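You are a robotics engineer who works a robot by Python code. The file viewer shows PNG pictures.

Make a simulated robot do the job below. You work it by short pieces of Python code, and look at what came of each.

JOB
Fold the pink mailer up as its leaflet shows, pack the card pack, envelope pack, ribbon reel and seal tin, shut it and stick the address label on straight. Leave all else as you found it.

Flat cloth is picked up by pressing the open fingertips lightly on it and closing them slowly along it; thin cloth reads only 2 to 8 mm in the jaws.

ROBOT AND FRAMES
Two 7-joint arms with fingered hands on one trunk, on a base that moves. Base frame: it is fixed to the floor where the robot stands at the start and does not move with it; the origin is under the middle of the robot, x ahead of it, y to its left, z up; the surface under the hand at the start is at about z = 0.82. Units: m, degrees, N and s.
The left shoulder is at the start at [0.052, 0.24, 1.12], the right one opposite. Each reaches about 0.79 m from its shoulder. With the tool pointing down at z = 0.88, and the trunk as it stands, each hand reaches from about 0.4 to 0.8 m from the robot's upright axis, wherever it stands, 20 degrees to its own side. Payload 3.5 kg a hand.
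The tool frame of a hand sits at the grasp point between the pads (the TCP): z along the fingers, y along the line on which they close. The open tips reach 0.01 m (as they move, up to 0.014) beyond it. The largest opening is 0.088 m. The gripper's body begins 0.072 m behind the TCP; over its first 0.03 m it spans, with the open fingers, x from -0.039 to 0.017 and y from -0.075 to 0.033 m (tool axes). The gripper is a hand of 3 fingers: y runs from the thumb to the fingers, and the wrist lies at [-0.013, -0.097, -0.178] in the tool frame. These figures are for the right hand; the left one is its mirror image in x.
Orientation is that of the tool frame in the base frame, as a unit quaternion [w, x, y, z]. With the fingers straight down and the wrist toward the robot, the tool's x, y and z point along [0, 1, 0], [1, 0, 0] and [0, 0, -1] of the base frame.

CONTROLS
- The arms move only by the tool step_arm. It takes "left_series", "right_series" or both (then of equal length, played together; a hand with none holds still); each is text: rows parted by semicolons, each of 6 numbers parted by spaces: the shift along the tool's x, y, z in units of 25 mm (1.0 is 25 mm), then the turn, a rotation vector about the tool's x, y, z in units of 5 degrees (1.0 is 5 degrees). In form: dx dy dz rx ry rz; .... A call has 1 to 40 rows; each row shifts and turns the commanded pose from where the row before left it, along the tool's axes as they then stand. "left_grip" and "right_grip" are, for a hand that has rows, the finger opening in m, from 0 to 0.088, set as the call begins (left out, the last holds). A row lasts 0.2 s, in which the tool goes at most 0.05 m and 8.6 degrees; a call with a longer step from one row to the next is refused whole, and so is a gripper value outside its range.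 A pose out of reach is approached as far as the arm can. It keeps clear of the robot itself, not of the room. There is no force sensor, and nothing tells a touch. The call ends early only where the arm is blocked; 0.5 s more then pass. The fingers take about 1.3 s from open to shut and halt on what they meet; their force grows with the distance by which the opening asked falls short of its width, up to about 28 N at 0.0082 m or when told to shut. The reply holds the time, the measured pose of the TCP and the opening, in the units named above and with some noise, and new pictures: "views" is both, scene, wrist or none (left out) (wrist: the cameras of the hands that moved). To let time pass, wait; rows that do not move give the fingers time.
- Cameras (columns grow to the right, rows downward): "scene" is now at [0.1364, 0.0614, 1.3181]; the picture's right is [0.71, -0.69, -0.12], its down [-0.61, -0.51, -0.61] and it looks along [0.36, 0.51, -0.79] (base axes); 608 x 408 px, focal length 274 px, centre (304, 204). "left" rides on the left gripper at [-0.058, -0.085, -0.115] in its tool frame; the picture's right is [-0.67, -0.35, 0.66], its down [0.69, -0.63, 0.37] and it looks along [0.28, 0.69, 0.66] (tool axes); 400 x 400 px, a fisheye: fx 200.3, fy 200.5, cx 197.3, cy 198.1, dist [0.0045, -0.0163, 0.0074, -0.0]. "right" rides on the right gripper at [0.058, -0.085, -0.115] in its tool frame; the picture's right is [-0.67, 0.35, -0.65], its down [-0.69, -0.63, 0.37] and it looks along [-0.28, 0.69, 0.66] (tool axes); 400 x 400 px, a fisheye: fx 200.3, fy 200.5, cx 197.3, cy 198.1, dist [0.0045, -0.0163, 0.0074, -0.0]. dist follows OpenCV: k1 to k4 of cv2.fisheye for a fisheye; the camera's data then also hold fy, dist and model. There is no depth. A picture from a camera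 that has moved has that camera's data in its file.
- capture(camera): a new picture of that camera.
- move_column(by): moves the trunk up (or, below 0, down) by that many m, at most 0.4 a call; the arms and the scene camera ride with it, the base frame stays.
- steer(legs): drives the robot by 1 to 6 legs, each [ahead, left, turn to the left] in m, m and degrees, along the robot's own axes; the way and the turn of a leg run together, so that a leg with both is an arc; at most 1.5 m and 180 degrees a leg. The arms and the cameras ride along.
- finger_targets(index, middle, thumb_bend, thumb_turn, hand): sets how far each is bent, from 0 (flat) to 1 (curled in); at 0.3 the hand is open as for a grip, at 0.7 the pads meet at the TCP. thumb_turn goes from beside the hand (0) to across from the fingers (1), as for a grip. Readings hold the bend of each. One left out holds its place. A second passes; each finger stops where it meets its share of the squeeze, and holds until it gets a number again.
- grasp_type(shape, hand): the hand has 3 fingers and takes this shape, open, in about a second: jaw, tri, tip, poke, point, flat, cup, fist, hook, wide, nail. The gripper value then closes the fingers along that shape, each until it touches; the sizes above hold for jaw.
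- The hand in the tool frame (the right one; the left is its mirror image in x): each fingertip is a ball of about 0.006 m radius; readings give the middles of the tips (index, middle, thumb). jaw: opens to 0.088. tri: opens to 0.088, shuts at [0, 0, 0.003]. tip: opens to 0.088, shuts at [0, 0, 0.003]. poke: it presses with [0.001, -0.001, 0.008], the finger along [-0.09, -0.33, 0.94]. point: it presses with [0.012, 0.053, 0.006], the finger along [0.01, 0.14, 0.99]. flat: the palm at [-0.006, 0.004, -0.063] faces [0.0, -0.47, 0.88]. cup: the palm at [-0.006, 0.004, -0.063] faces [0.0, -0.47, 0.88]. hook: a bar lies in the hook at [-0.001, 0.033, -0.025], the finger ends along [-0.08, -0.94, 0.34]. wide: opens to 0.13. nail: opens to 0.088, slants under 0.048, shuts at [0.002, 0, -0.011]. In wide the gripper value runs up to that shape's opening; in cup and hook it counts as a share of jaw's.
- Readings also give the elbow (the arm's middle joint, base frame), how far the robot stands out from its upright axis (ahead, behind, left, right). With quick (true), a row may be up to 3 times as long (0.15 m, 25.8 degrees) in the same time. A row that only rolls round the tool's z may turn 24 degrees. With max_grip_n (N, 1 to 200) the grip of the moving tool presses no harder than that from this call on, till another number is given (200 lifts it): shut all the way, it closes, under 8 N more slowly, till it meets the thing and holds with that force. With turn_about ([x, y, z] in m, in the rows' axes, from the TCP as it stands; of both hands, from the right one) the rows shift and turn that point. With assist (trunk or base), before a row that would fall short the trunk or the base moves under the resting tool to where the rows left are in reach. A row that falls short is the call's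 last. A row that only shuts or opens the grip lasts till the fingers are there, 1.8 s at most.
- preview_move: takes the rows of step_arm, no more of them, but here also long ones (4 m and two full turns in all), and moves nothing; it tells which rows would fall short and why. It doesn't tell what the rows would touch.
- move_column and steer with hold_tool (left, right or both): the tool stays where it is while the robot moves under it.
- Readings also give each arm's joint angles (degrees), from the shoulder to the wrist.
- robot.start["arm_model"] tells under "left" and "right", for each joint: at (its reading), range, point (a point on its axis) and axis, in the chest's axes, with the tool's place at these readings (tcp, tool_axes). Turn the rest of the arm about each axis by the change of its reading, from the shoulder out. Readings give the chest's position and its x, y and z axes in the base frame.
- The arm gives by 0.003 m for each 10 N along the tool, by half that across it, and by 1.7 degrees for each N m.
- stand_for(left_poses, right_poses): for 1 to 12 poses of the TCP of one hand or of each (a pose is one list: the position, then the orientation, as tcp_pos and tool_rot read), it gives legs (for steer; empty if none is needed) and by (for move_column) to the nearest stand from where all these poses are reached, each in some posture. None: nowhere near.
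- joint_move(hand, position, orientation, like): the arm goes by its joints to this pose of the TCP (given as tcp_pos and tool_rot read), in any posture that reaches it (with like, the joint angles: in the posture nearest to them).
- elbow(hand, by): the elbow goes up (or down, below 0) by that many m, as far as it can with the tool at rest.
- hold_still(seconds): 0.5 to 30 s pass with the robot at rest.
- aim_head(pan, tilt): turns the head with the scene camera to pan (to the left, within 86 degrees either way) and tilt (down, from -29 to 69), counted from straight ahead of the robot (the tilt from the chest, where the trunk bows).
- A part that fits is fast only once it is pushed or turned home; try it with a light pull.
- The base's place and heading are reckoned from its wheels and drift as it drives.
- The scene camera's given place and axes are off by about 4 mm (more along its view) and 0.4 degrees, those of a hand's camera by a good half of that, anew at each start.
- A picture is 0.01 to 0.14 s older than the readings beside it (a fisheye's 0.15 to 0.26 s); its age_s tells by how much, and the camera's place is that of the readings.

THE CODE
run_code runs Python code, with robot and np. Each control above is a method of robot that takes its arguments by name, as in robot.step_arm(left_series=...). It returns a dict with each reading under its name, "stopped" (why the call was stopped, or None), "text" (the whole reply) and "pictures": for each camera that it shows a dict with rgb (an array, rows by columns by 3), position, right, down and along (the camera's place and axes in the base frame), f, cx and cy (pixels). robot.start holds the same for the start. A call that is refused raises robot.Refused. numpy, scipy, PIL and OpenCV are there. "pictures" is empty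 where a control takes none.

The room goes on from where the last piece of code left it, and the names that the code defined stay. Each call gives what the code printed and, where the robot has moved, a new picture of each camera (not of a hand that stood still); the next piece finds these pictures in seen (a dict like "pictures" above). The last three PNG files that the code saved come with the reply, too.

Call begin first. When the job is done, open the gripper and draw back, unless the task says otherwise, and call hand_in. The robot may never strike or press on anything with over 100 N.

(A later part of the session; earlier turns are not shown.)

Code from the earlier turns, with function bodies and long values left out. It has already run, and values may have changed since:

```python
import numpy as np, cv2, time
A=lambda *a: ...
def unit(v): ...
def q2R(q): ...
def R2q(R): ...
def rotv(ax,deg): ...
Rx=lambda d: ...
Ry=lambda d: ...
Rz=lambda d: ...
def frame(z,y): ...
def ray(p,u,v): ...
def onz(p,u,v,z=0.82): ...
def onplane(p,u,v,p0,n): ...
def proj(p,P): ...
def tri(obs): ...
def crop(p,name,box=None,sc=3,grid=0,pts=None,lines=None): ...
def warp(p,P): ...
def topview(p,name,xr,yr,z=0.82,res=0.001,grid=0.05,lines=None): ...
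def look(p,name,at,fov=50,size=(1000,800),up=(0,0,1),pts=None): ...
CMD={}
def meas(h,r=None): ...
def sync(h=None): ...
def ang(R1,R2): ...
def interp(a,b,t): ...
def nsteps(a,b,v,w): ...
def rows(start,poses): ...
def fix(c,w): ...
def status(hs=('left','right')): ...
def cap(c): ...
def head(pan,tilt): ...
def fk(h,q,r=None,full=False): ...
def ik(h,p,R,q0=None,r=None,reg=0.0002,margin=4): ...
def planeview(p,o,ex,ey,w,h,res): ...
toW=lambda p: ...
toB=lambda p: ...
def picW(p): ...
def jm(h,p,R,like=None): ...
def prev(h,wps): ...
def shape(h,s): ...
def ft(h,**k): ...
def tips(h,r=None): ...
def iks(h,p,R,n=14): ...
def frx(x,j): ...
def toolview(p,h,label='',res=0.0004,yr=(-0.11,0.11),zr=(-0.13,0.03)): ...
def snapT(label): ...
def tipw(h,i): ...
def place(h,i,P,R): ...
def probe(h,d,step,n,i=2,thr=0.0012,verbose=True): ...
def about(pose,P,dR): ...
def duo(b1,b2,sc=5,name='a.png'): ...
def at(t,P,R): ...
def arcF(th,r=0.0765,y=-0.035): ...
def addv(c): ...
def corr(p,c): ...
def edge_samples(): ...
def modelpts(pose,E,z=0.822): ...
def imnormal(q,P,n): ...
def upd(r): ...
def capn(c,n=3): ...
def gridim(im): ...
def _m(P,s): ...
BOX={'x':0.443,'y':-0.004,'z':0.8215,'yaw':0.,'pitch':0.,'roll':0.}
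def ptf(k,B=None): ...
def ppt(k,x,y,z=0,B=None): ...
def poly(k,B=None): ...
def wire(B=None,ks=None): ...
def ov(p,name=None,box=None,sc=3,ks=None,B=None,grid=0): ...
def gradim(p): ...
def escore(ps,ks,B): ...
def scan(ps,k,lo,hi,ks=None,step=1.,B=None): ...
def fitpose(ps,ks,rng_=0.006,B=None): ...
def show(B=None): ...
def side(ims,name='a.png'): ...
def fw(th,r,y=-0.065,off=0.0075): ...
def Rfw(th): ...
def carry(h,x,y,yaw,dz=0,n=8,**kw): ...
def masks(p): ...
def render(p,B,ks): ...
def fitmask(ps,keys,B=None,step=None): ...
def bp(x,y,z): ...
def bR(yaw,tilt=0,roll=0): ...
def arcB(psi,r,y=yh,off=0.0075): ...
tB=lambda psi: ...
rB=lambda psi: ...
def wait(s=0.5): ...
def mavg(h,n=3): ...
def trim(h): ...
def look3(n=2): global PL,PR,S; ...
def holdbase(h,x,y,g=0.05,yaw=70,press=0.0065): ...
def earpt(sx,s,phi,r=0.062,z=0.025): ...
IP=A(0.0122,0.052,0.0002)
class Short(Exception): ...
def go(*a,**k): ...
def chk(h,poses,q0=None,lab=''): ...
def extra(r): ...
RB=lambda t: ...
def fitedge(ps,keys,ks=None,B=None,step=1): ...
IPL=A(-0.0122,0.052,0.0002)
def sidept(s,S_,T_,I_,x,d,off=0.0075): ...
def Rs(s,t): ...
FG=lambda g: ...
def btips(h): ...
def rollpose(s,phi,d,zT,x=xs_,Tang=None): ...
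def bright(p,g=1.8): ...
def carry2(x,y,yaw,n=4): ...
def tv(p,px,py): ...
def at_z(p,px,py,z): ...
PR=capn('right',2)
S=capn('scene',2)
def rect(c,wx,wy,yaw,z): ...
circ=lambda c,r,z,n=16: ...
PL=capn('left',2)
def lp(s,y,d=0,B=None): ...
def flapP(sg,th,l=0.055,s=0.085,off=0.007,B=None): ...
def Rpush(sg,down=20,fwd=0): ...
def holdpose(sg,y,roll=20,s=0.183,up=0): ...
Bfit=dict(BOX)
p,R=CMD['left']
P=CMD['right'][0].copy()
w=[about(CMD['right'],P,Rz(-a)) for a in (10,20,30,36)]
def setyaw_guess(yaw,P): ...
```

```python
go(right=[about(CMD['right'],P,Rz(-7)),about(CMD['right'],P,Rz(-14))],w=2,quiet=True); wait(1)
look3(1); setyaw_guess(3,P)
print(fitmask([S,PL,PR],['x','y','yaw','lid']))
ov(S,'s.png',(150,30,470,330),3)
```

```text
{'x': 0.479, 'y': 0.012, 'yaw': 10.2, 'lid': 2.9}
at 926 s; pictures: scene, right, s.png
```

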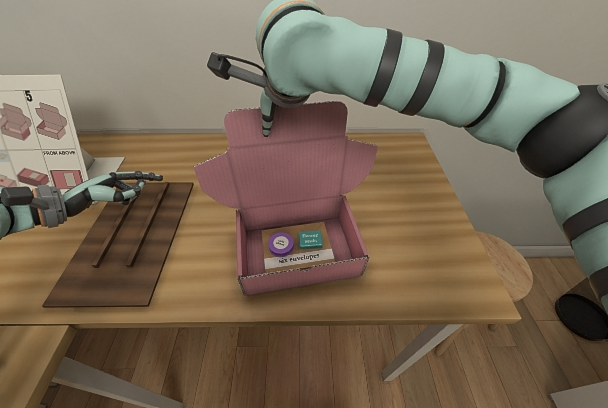

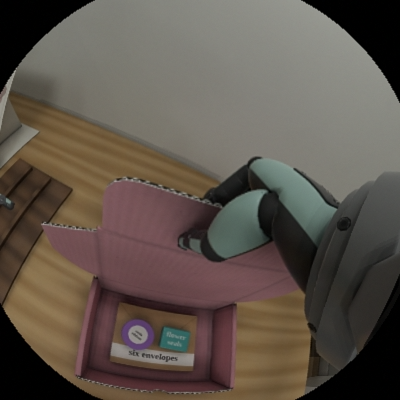

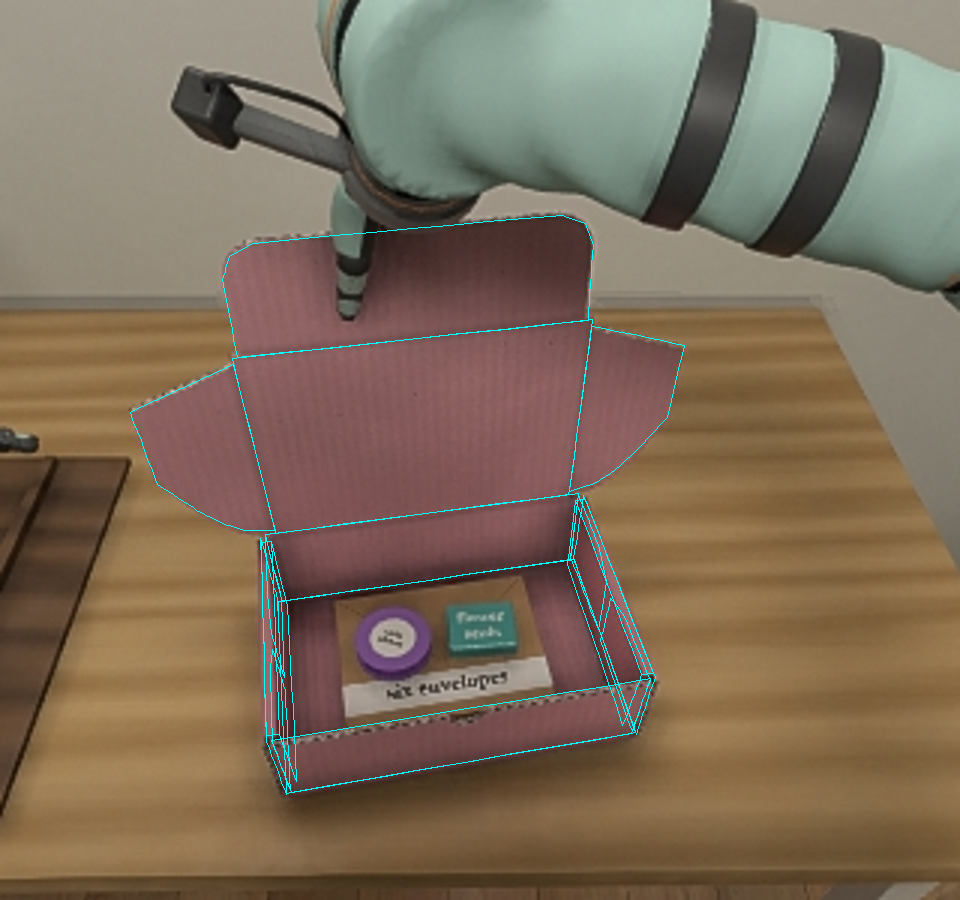

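```python
go(right=about(CMD['right'],P,Rz(14)),w=4,quiet=True)
go(right=(None,None),rg=0.035,hold=3,quiet=True)
p,R=CMD['right']
go(right=[(p+A(0,0,0.065),R),(p+A(-0.09,-0.04,0.065),R),(bp(-0.03,-0.033,0.22),bR(45)),(bp(-0.01,-0.033,0.11),bR(45))],v=0.025,w=6)
go(right=(None,None),rg=0.0,hold=3,quiet=True)
trim('right')
look3()
print(fitedge([S,PL,PR],['x','y','yaw','B','lid','tuck','DL','DR']))
ov(PR,'r.png',None,2.5)
topview(PR,'t.png',(0.38,0.58),(-0.12,0.14),z=0.8565,res=0.0003,grid=0.02)
print(bp(0.008,-0.033,0.035))
```

```text
r p [ 0.4762 -0.0229  0.9307] err_mm [ 1.2 -0.6 -0.8] dang 0.3 w 0.0345 j [66.7, 44.0, -52.0, 111.3, 85.2, -80.0, 42.5] t 933.7
trim right [ 1.  -0.8 -0.4] 0.25
{'x': 0.4785, 'y': 0.014, 'yaw': 10.6, 'B': 85.9, 'lid': 3.6, 'tuck': -2.7, 'DL': 3.0, 'DR': 0.1}
[ 0.4924 -0.0169  0.8565]
at 937 s; pictures: scene, right, r.png, t.png
```

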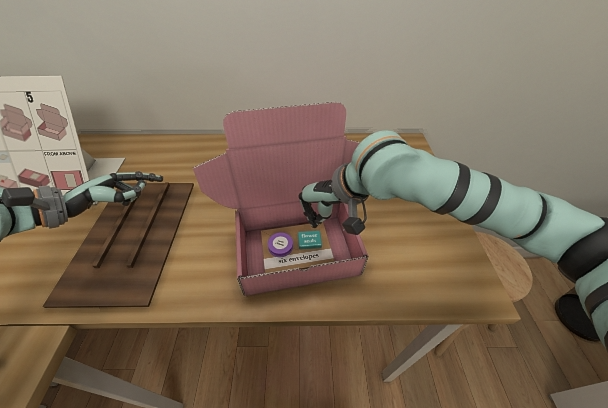

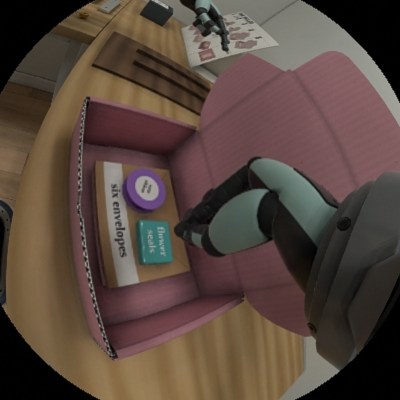

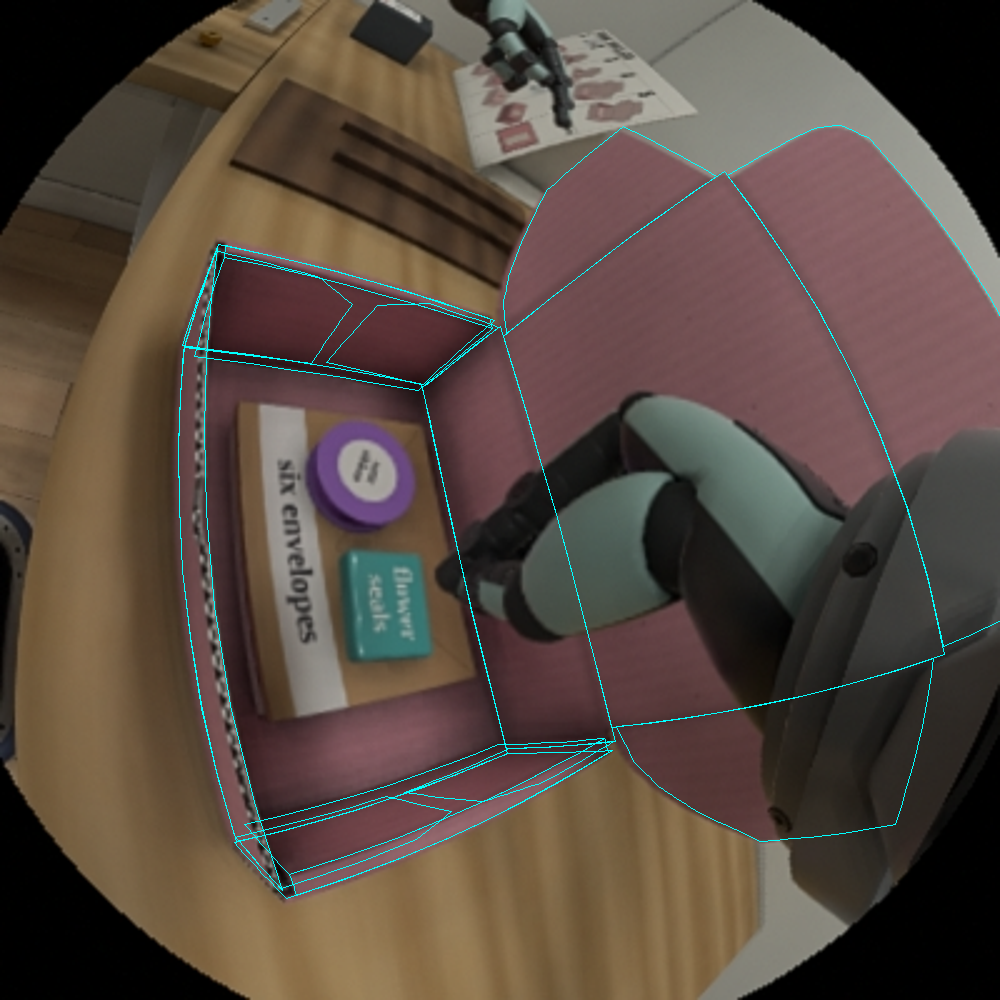

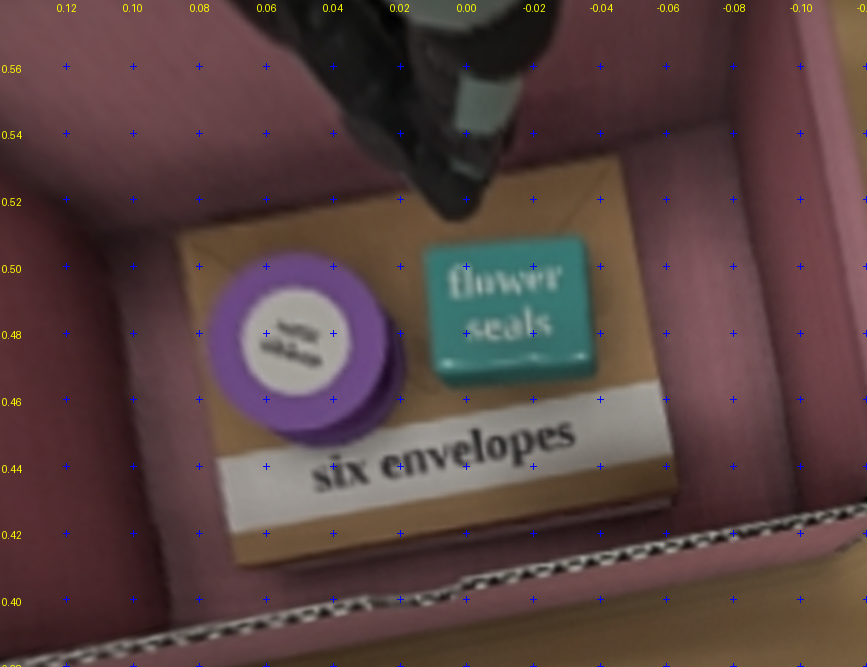

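```python
Rh=bR(45)
go(right=(A(0.489,-0.013,0.875),Rh),v=0.015); trim('right')
for z in (0.868,0.865,0.862,0.860):
    go(right=(A(0.489,-0.013,z),Rh),v=0.003,hold=1); print(tips('right')[:,2])
RpL=Rpush(1,30)
go(left=[at(IPL,flapP(1,0,l=0.13,s=0.075,off=0.025),RpL),at(IPL,flapP(1,0,l=0.057,s=0.075,off=0.018),RpL)],v=0.02)
trim('left')
look3()
ov(S,'s.png',(150,30,470,330),3)
```

```text
r p [ 0.4891 -0.0129  0.8759] err_mm [0.1 0.1 0.9] dang 0.3 w 0.0 j [62.2, 39.2, -54.4, 104.3, 78.3, -74.3, 35.9] t 938.4
trim right [0.1 0.1 0.9] 0.29
r p [ 0.4885 -0.0131  0.8671] err_mm [-0.5 -0.1 -0.9] dang 0.5 w 0.0 j [61.0, 39.0, -54.5, 104.1, 76.9, -73.2, 35.6] t 939.8
[0.8656 0.8651 0.8669]
r p [ 0.4864 -0.0125  0.865 ] err_mm [-2.6  0.5  0. ] dang 0.5 w 0.0 j [60.7, 38.9, -54.6, 103.9, 76.5, -72.9, 35.4] t 940.3
[0.8635 0.863  0.8648]
r p [ 0.4874 -0.012   0.8629] err_mm [-1.6  1.   0.9] dang 0.6 w 0.0 j [60.7, 38.7, -54.7, 103.7, 76.2, -72.7, 35.3] t 940.8
[0.8614 0.8609 0.8627]
r p [ 0.4874 -0.0119  0.8627] err_mm [-1.6  1.1  2.7] dang 0.7 w 0.0 j [60.6, 38.6, -54.6, 103.7, 76.1, -72.6, 35.3] t 941.5
[0.8612 0.8607 0.8625]
l p [0.4958 0.1955 0.9603] err_mm [-1.3  1.7 -0.4] dang 0.1 w 0.0001 j [16.1, 44.5, -2.5, 120.4, 77.1, -58.7, 76.5] t 943.7
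trim left [-1.3  1.7 -0.4] 0.07
at 944 s; pictures: scene, right, left, s.png
```

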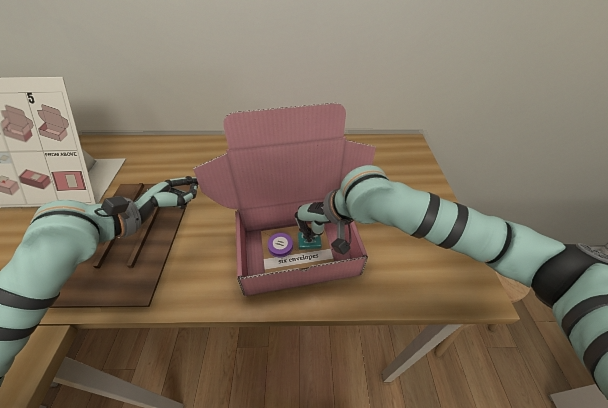

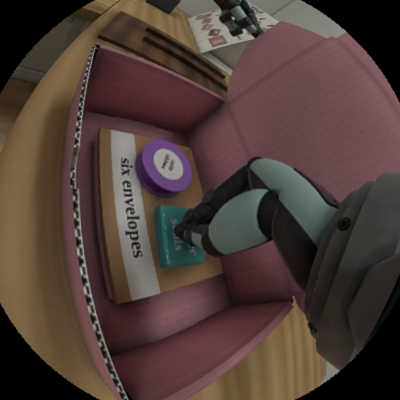

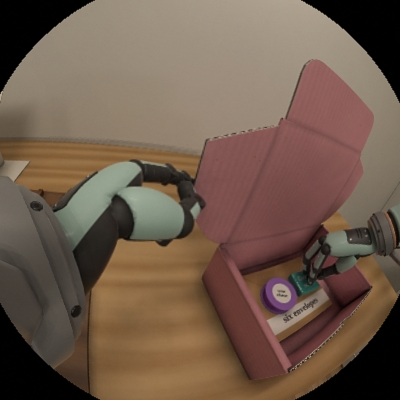

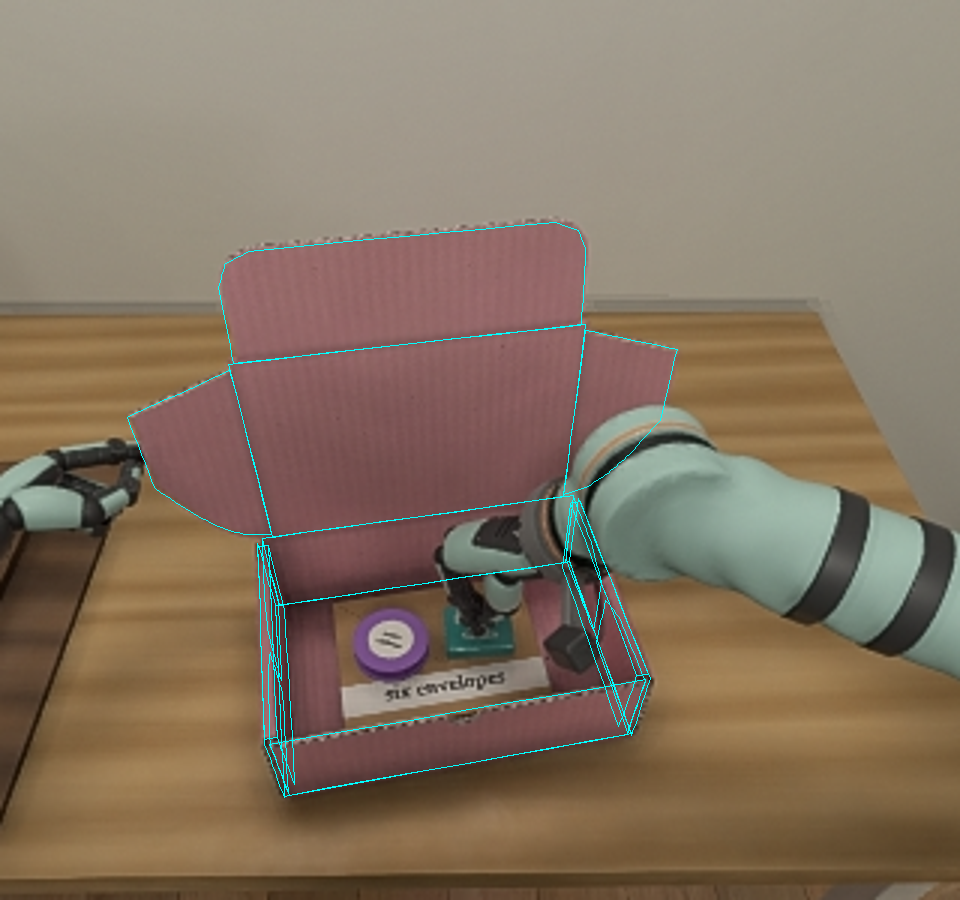

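```python
go(right=(A(0.489,-0.013,0.8575),Rh),v=0.002,hold=1)
L0=BOX['lid']
def pushflap(sg,seq,l=0.057,s=0.075,R=None):
    h='left' if sg>0 else 'right'; W=[]
    for th,tl in seq:
        B=dict(BOX); B['lid']=L0+tl
        W.append(at(IPL if sg>0 else IP,flapP(sg,th,l=l,s=s,B=B),R))
    go(**{h:W},v=0.008,quiet=True,hold=2)
    BOX['lid']=L0+seq[-1][1]; k='DL' if sg>0 else 'DR'; BOX[k]=seq[-1][0]
    look3(1)
    print(seq[-1],fitmask([S,PL,PR],['x','y','yaw','lid',k]))
pushflap(1,[(0,0),(10,4),(22,10)],R=RpL)
ov(S,'s.png',(150,30,470,330),3); ov(PL,'l.png',None,2.5)
```

```text
r p [ 0.4874 -0.0119  0.8627] err_mm [-1.6  1.1  5.2] dang 0.5 w 0.0 j [60.5, 38.5, -54.7, 103.3, 76.0, -72.3, 34.9] t 944.9
(22, 10) {'x': 0.4779, 'y': 0.0122, 'yaw': 10.5, 'lid': 15.9, 'DL': 13.5}
at 947 s; pictures: scene, left, s.png, l.png
```

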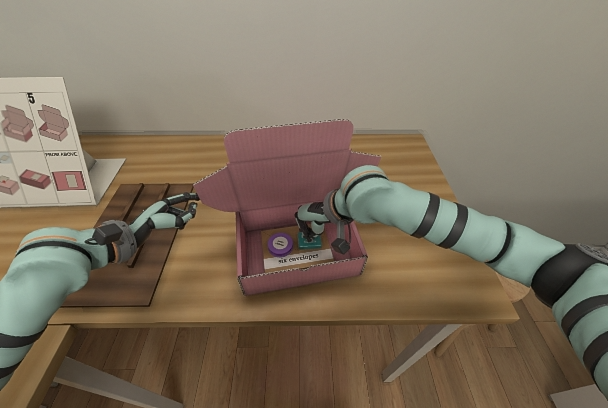

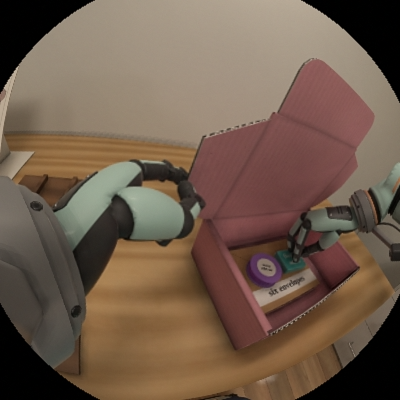

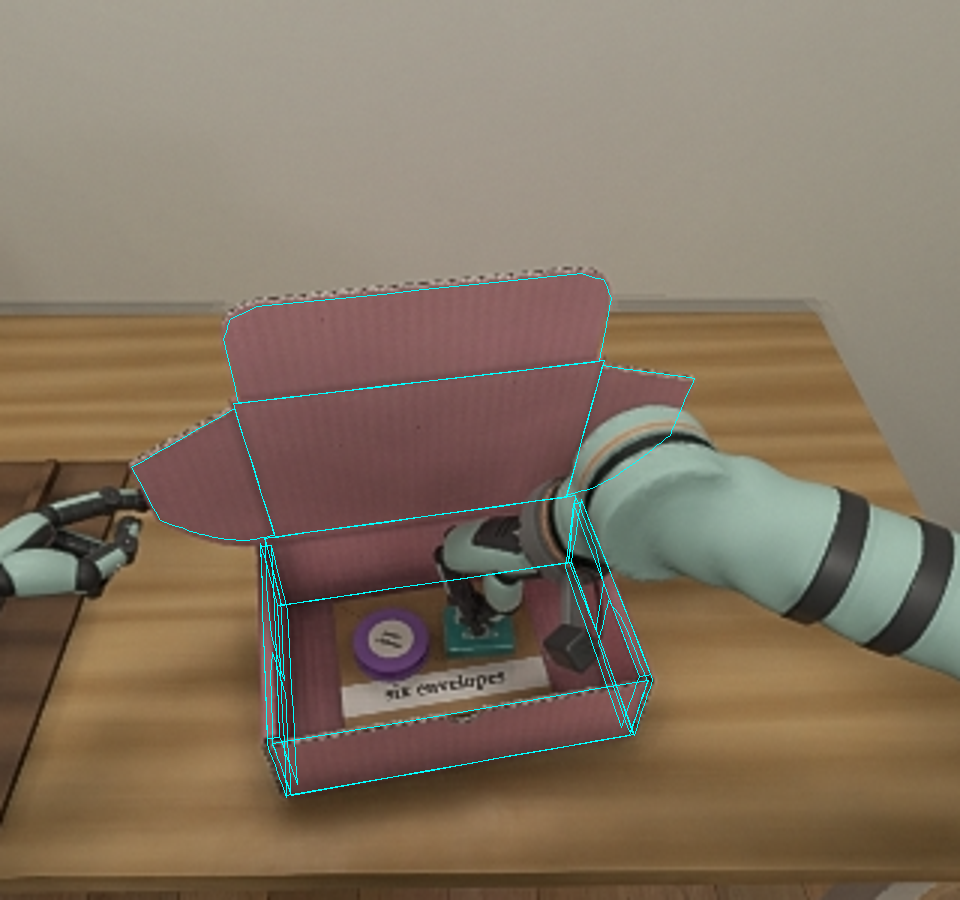

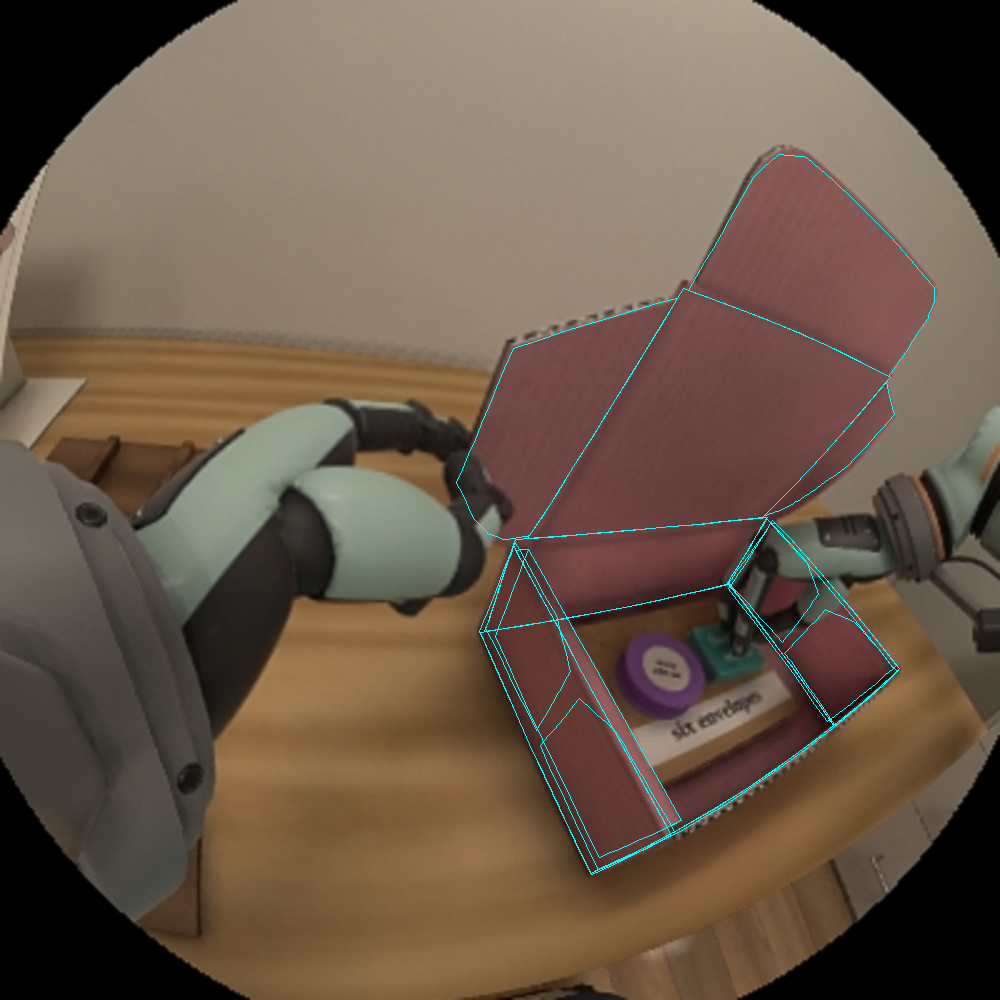

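```python
pushflap(1,[(28,16),(38,22)],R=RpL)
tl=BOX['lid']-L0
pushflap(1,[(48,tl),(58,tl)],R=RpL)
ov(S,'s.png',(150,30,470,330),3); ov(PR,'r.png',None,2.5)
```

```text
(38, 22) {'x': 0.4778, 'y': 0.0121, 'yaw': 10.3, 'lid': 23.5, 'DL': 39.6}
(58, 19.88285463379324) {'x': 0.4775, 'y': 0.0118, 'yaw': 10.6, 'lid': 22.3, 'DL': 55.2}
at 950 s; pictures: scene, left, s.png, r.png
```

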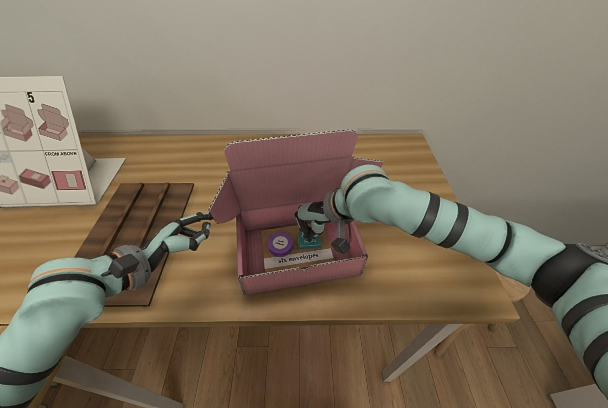

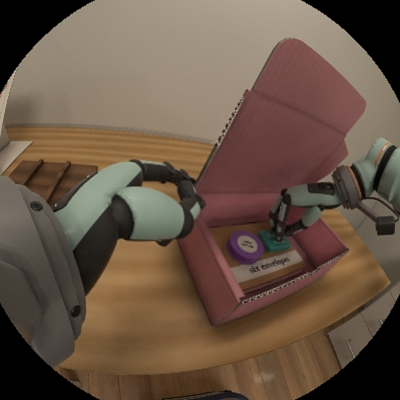

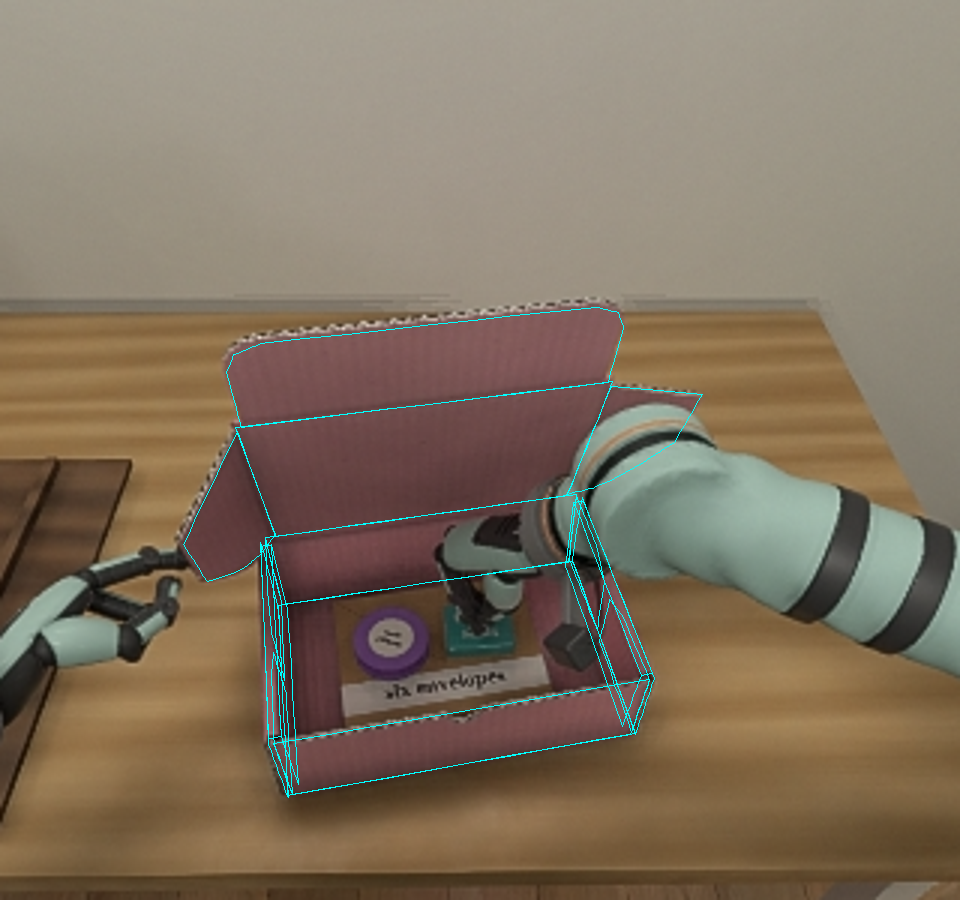

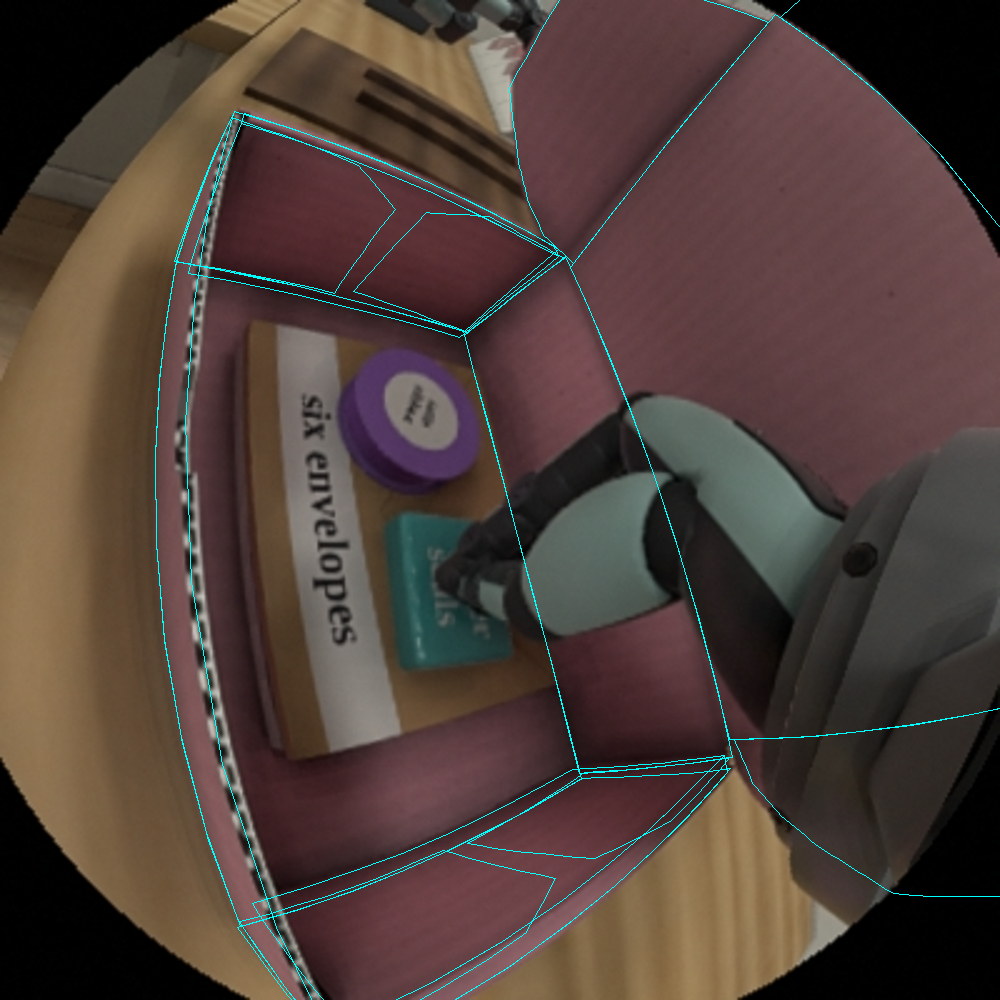

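```python
pushflap(1,[(68,15),(78,11),(88,7)],R=RpL)
tl=BOX['lid']-L0
pushflap(1,[(98,tl-4),(108,tl-9)],R=RpL)
ov(S,'s.png',(150,30,470,330),3); ov(PR,'r.png',None,2.5)
```

```text
(88, 7) {'x': 0.4775, 'y': 0.0116, 'yaw': 10.6, 'lid': 10.9, 'DL': 90.3}
(108, -1.700848637252017) {'x': 0.4775, 'y': 0.0119, 'yaw': 10.5, 'lid': 4.7, 'DL': 114.1}
at 953 s; pictures: scene, left, s.png, r.png
```

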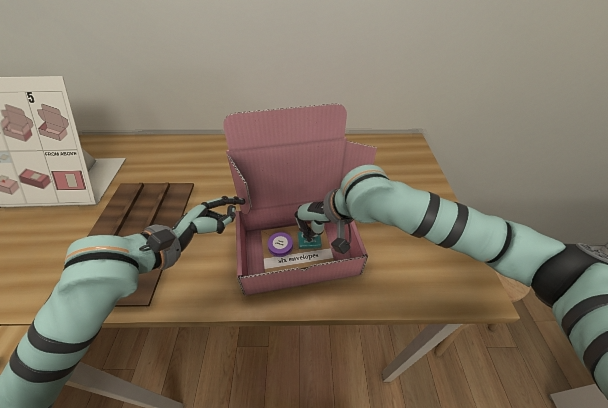

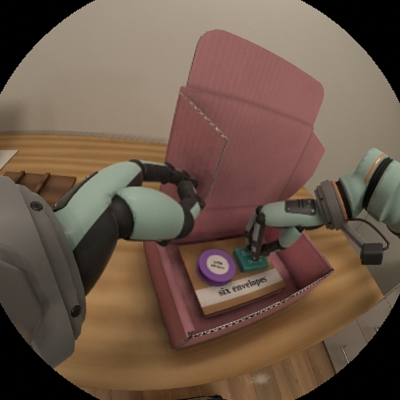

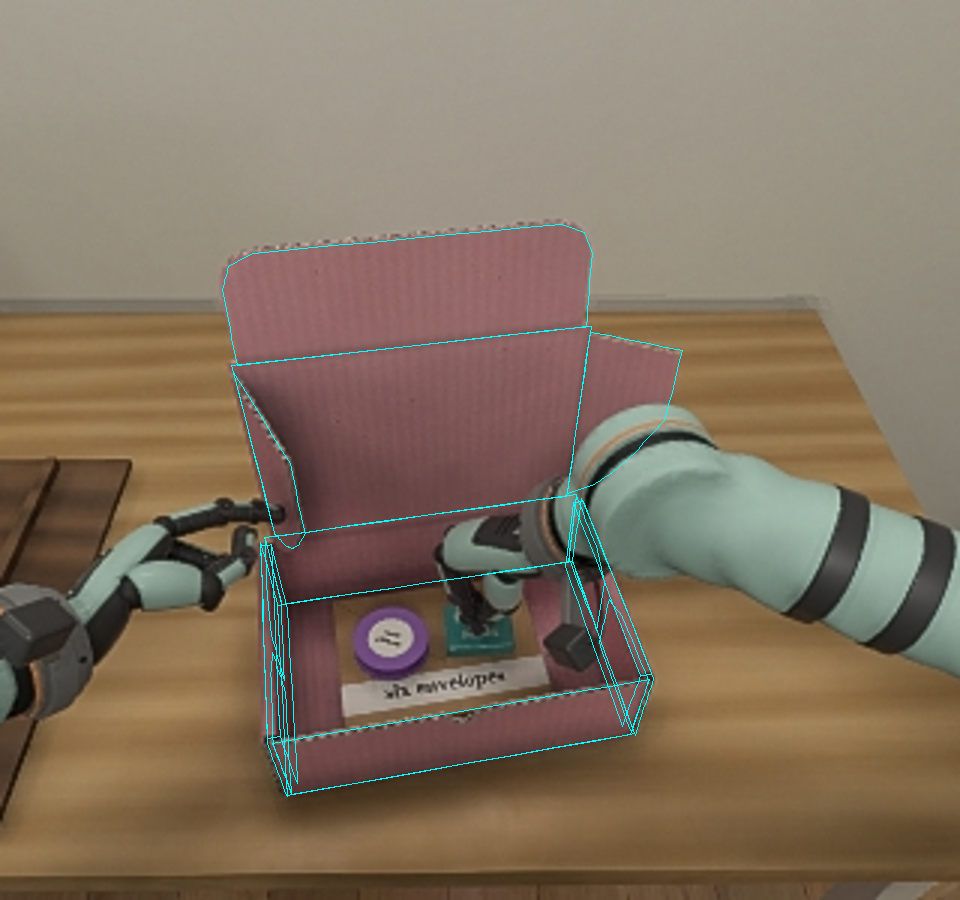

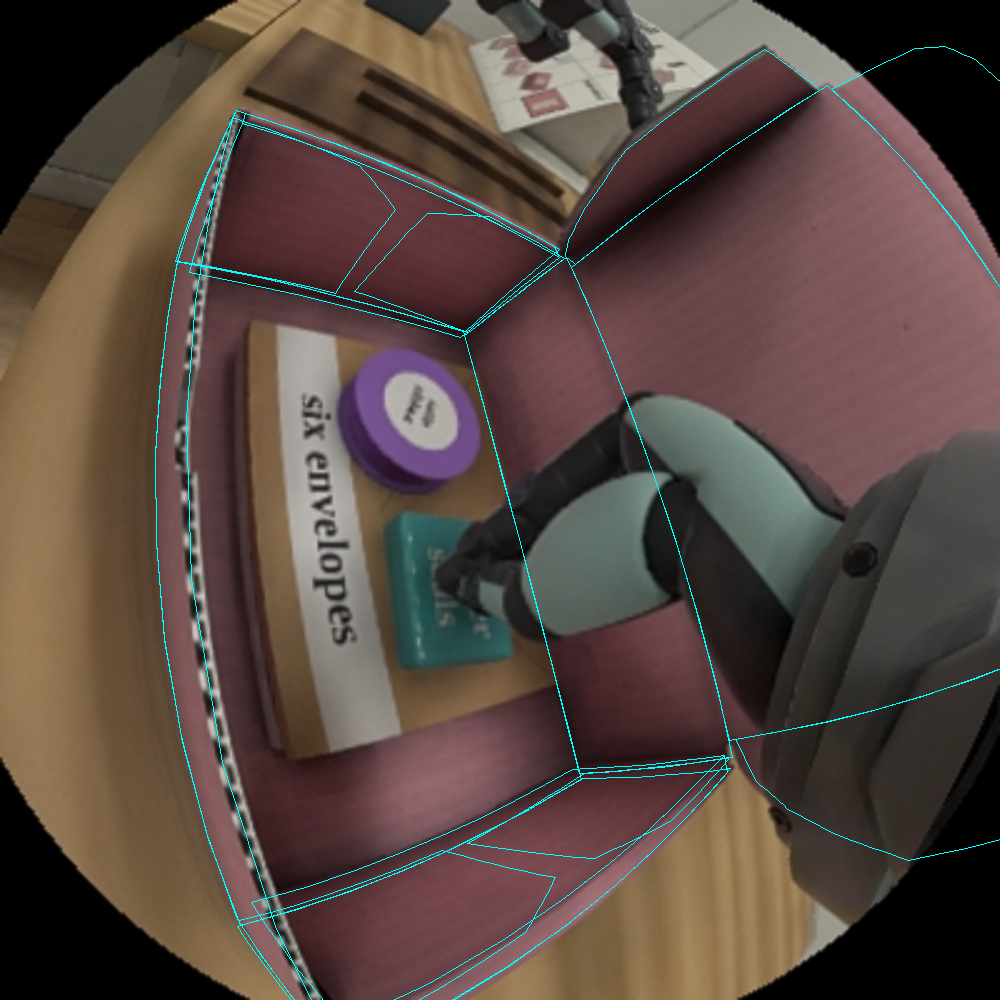

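```python
pushflap(1,[(95,1),(80,2),(65,2),(52,2)],R=RpL)
BOX['DL']=75
print(fitmask([S,PL,PR],['lid','DL'])); print(fitedge([S,PL,PR],['lid','DL','tuck']))
ov(S,'s.png',(150,30,470,330),3); ov(PL,'l.png',None,2.5)
```

```text
(52, 2) {'x': 0.4779, 'y': 0.0116, 'yaw': 10.6, 'lid': 7.3, 'DL': 74.5}
{'lid': 7.3, 'DL': 74.7}
{'lid': 7.7, 'DL': 74.4, 'tuck': -4.7}
at 955 s; pictures: scene, left, s.png, l.png
```

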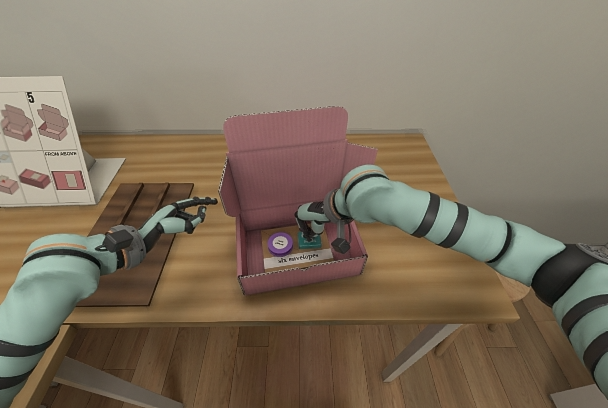

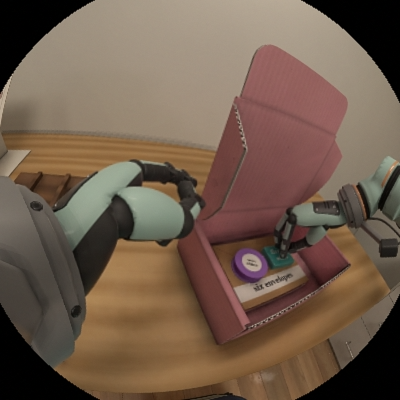

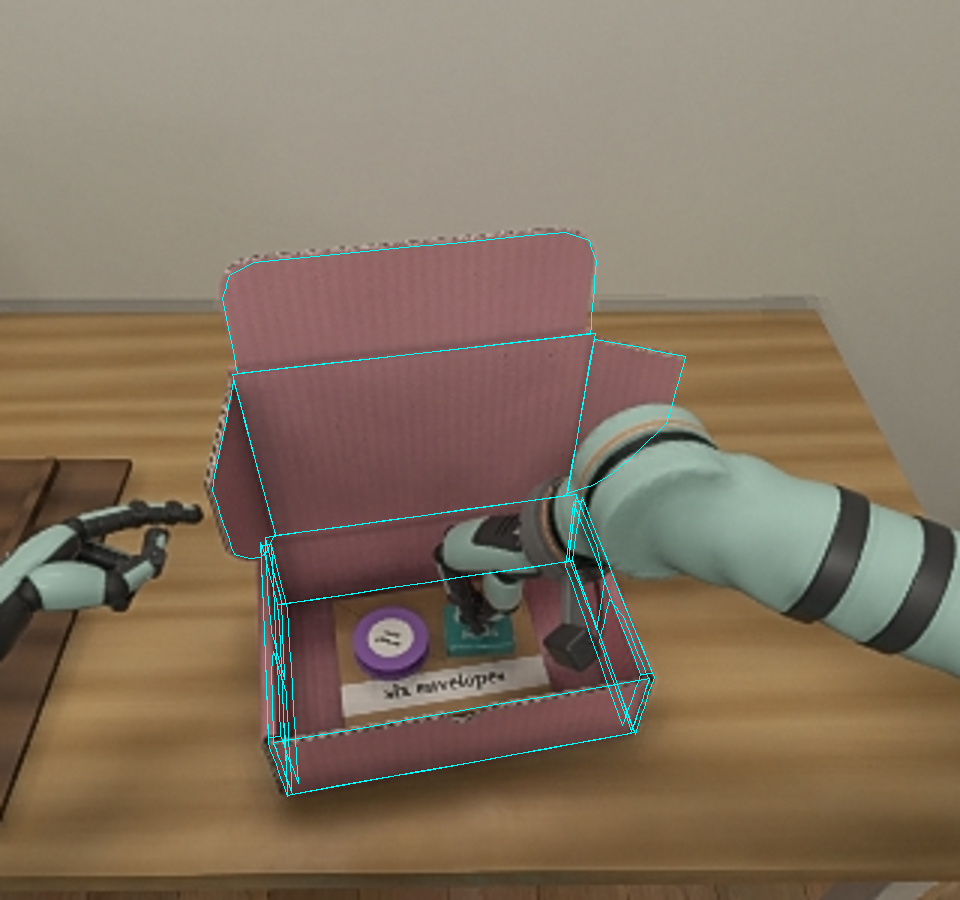

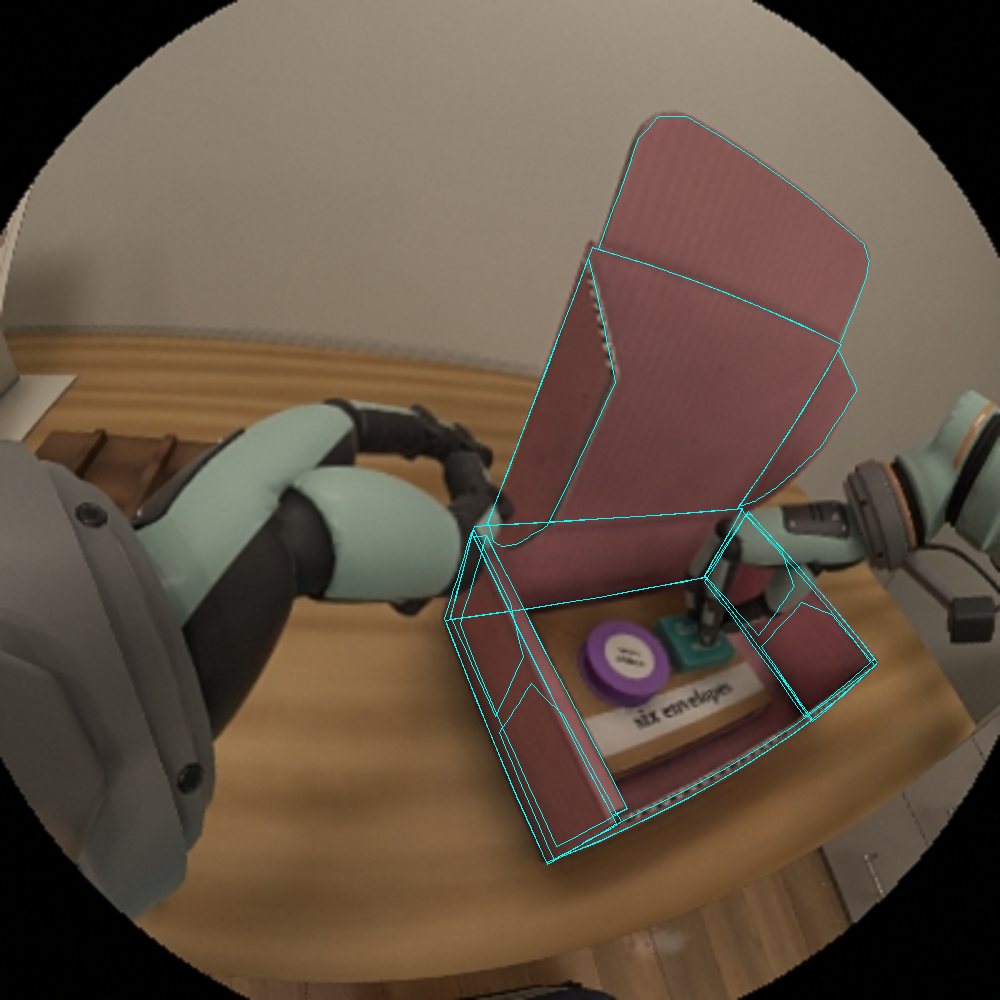

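```python
pushflap(1,[(70,3),(85,3),(100,2),(110,-1),(118,-4),(124,-7)],R=RpL)
print(fitedge([S,PL,PR],['lid','DL']))
ov(S,'s0.png',(150,30,470,330),2)
pushflap(1,[(110,-2),(95,1),(80,2),(66,2)],R=RpL)
BOX['DL']=86
print(fitmask([S,PL,PR],['lid','DL'])); print(fitedge([S,PL,PR],['lid','DL','tuck']))
ov(S,'s.png',(150,30,470,330),3); ov(PR,'r.png',None,2.5)
```

```text
(124, -7) {'x': 0.4776, 'y': 0.0123, 'yaw': 10.5, 'lid': 1.2, 'DL': 129.9}
{'lid': 1.6, 'DL': 131.2}
(66, 2) {'x': 0.4777, 'y': 0.0122, 'yaw': 10.5, 'lid': 6.6, 'DL': 92.0}
{'lid': 6.6, 'DL': 92.2}
{'lid': 6.8, 'DL': 91.5, 'tuck': -5.5}
at 961 s; pictures: scene, left, s0.png, s.png, r.png
```

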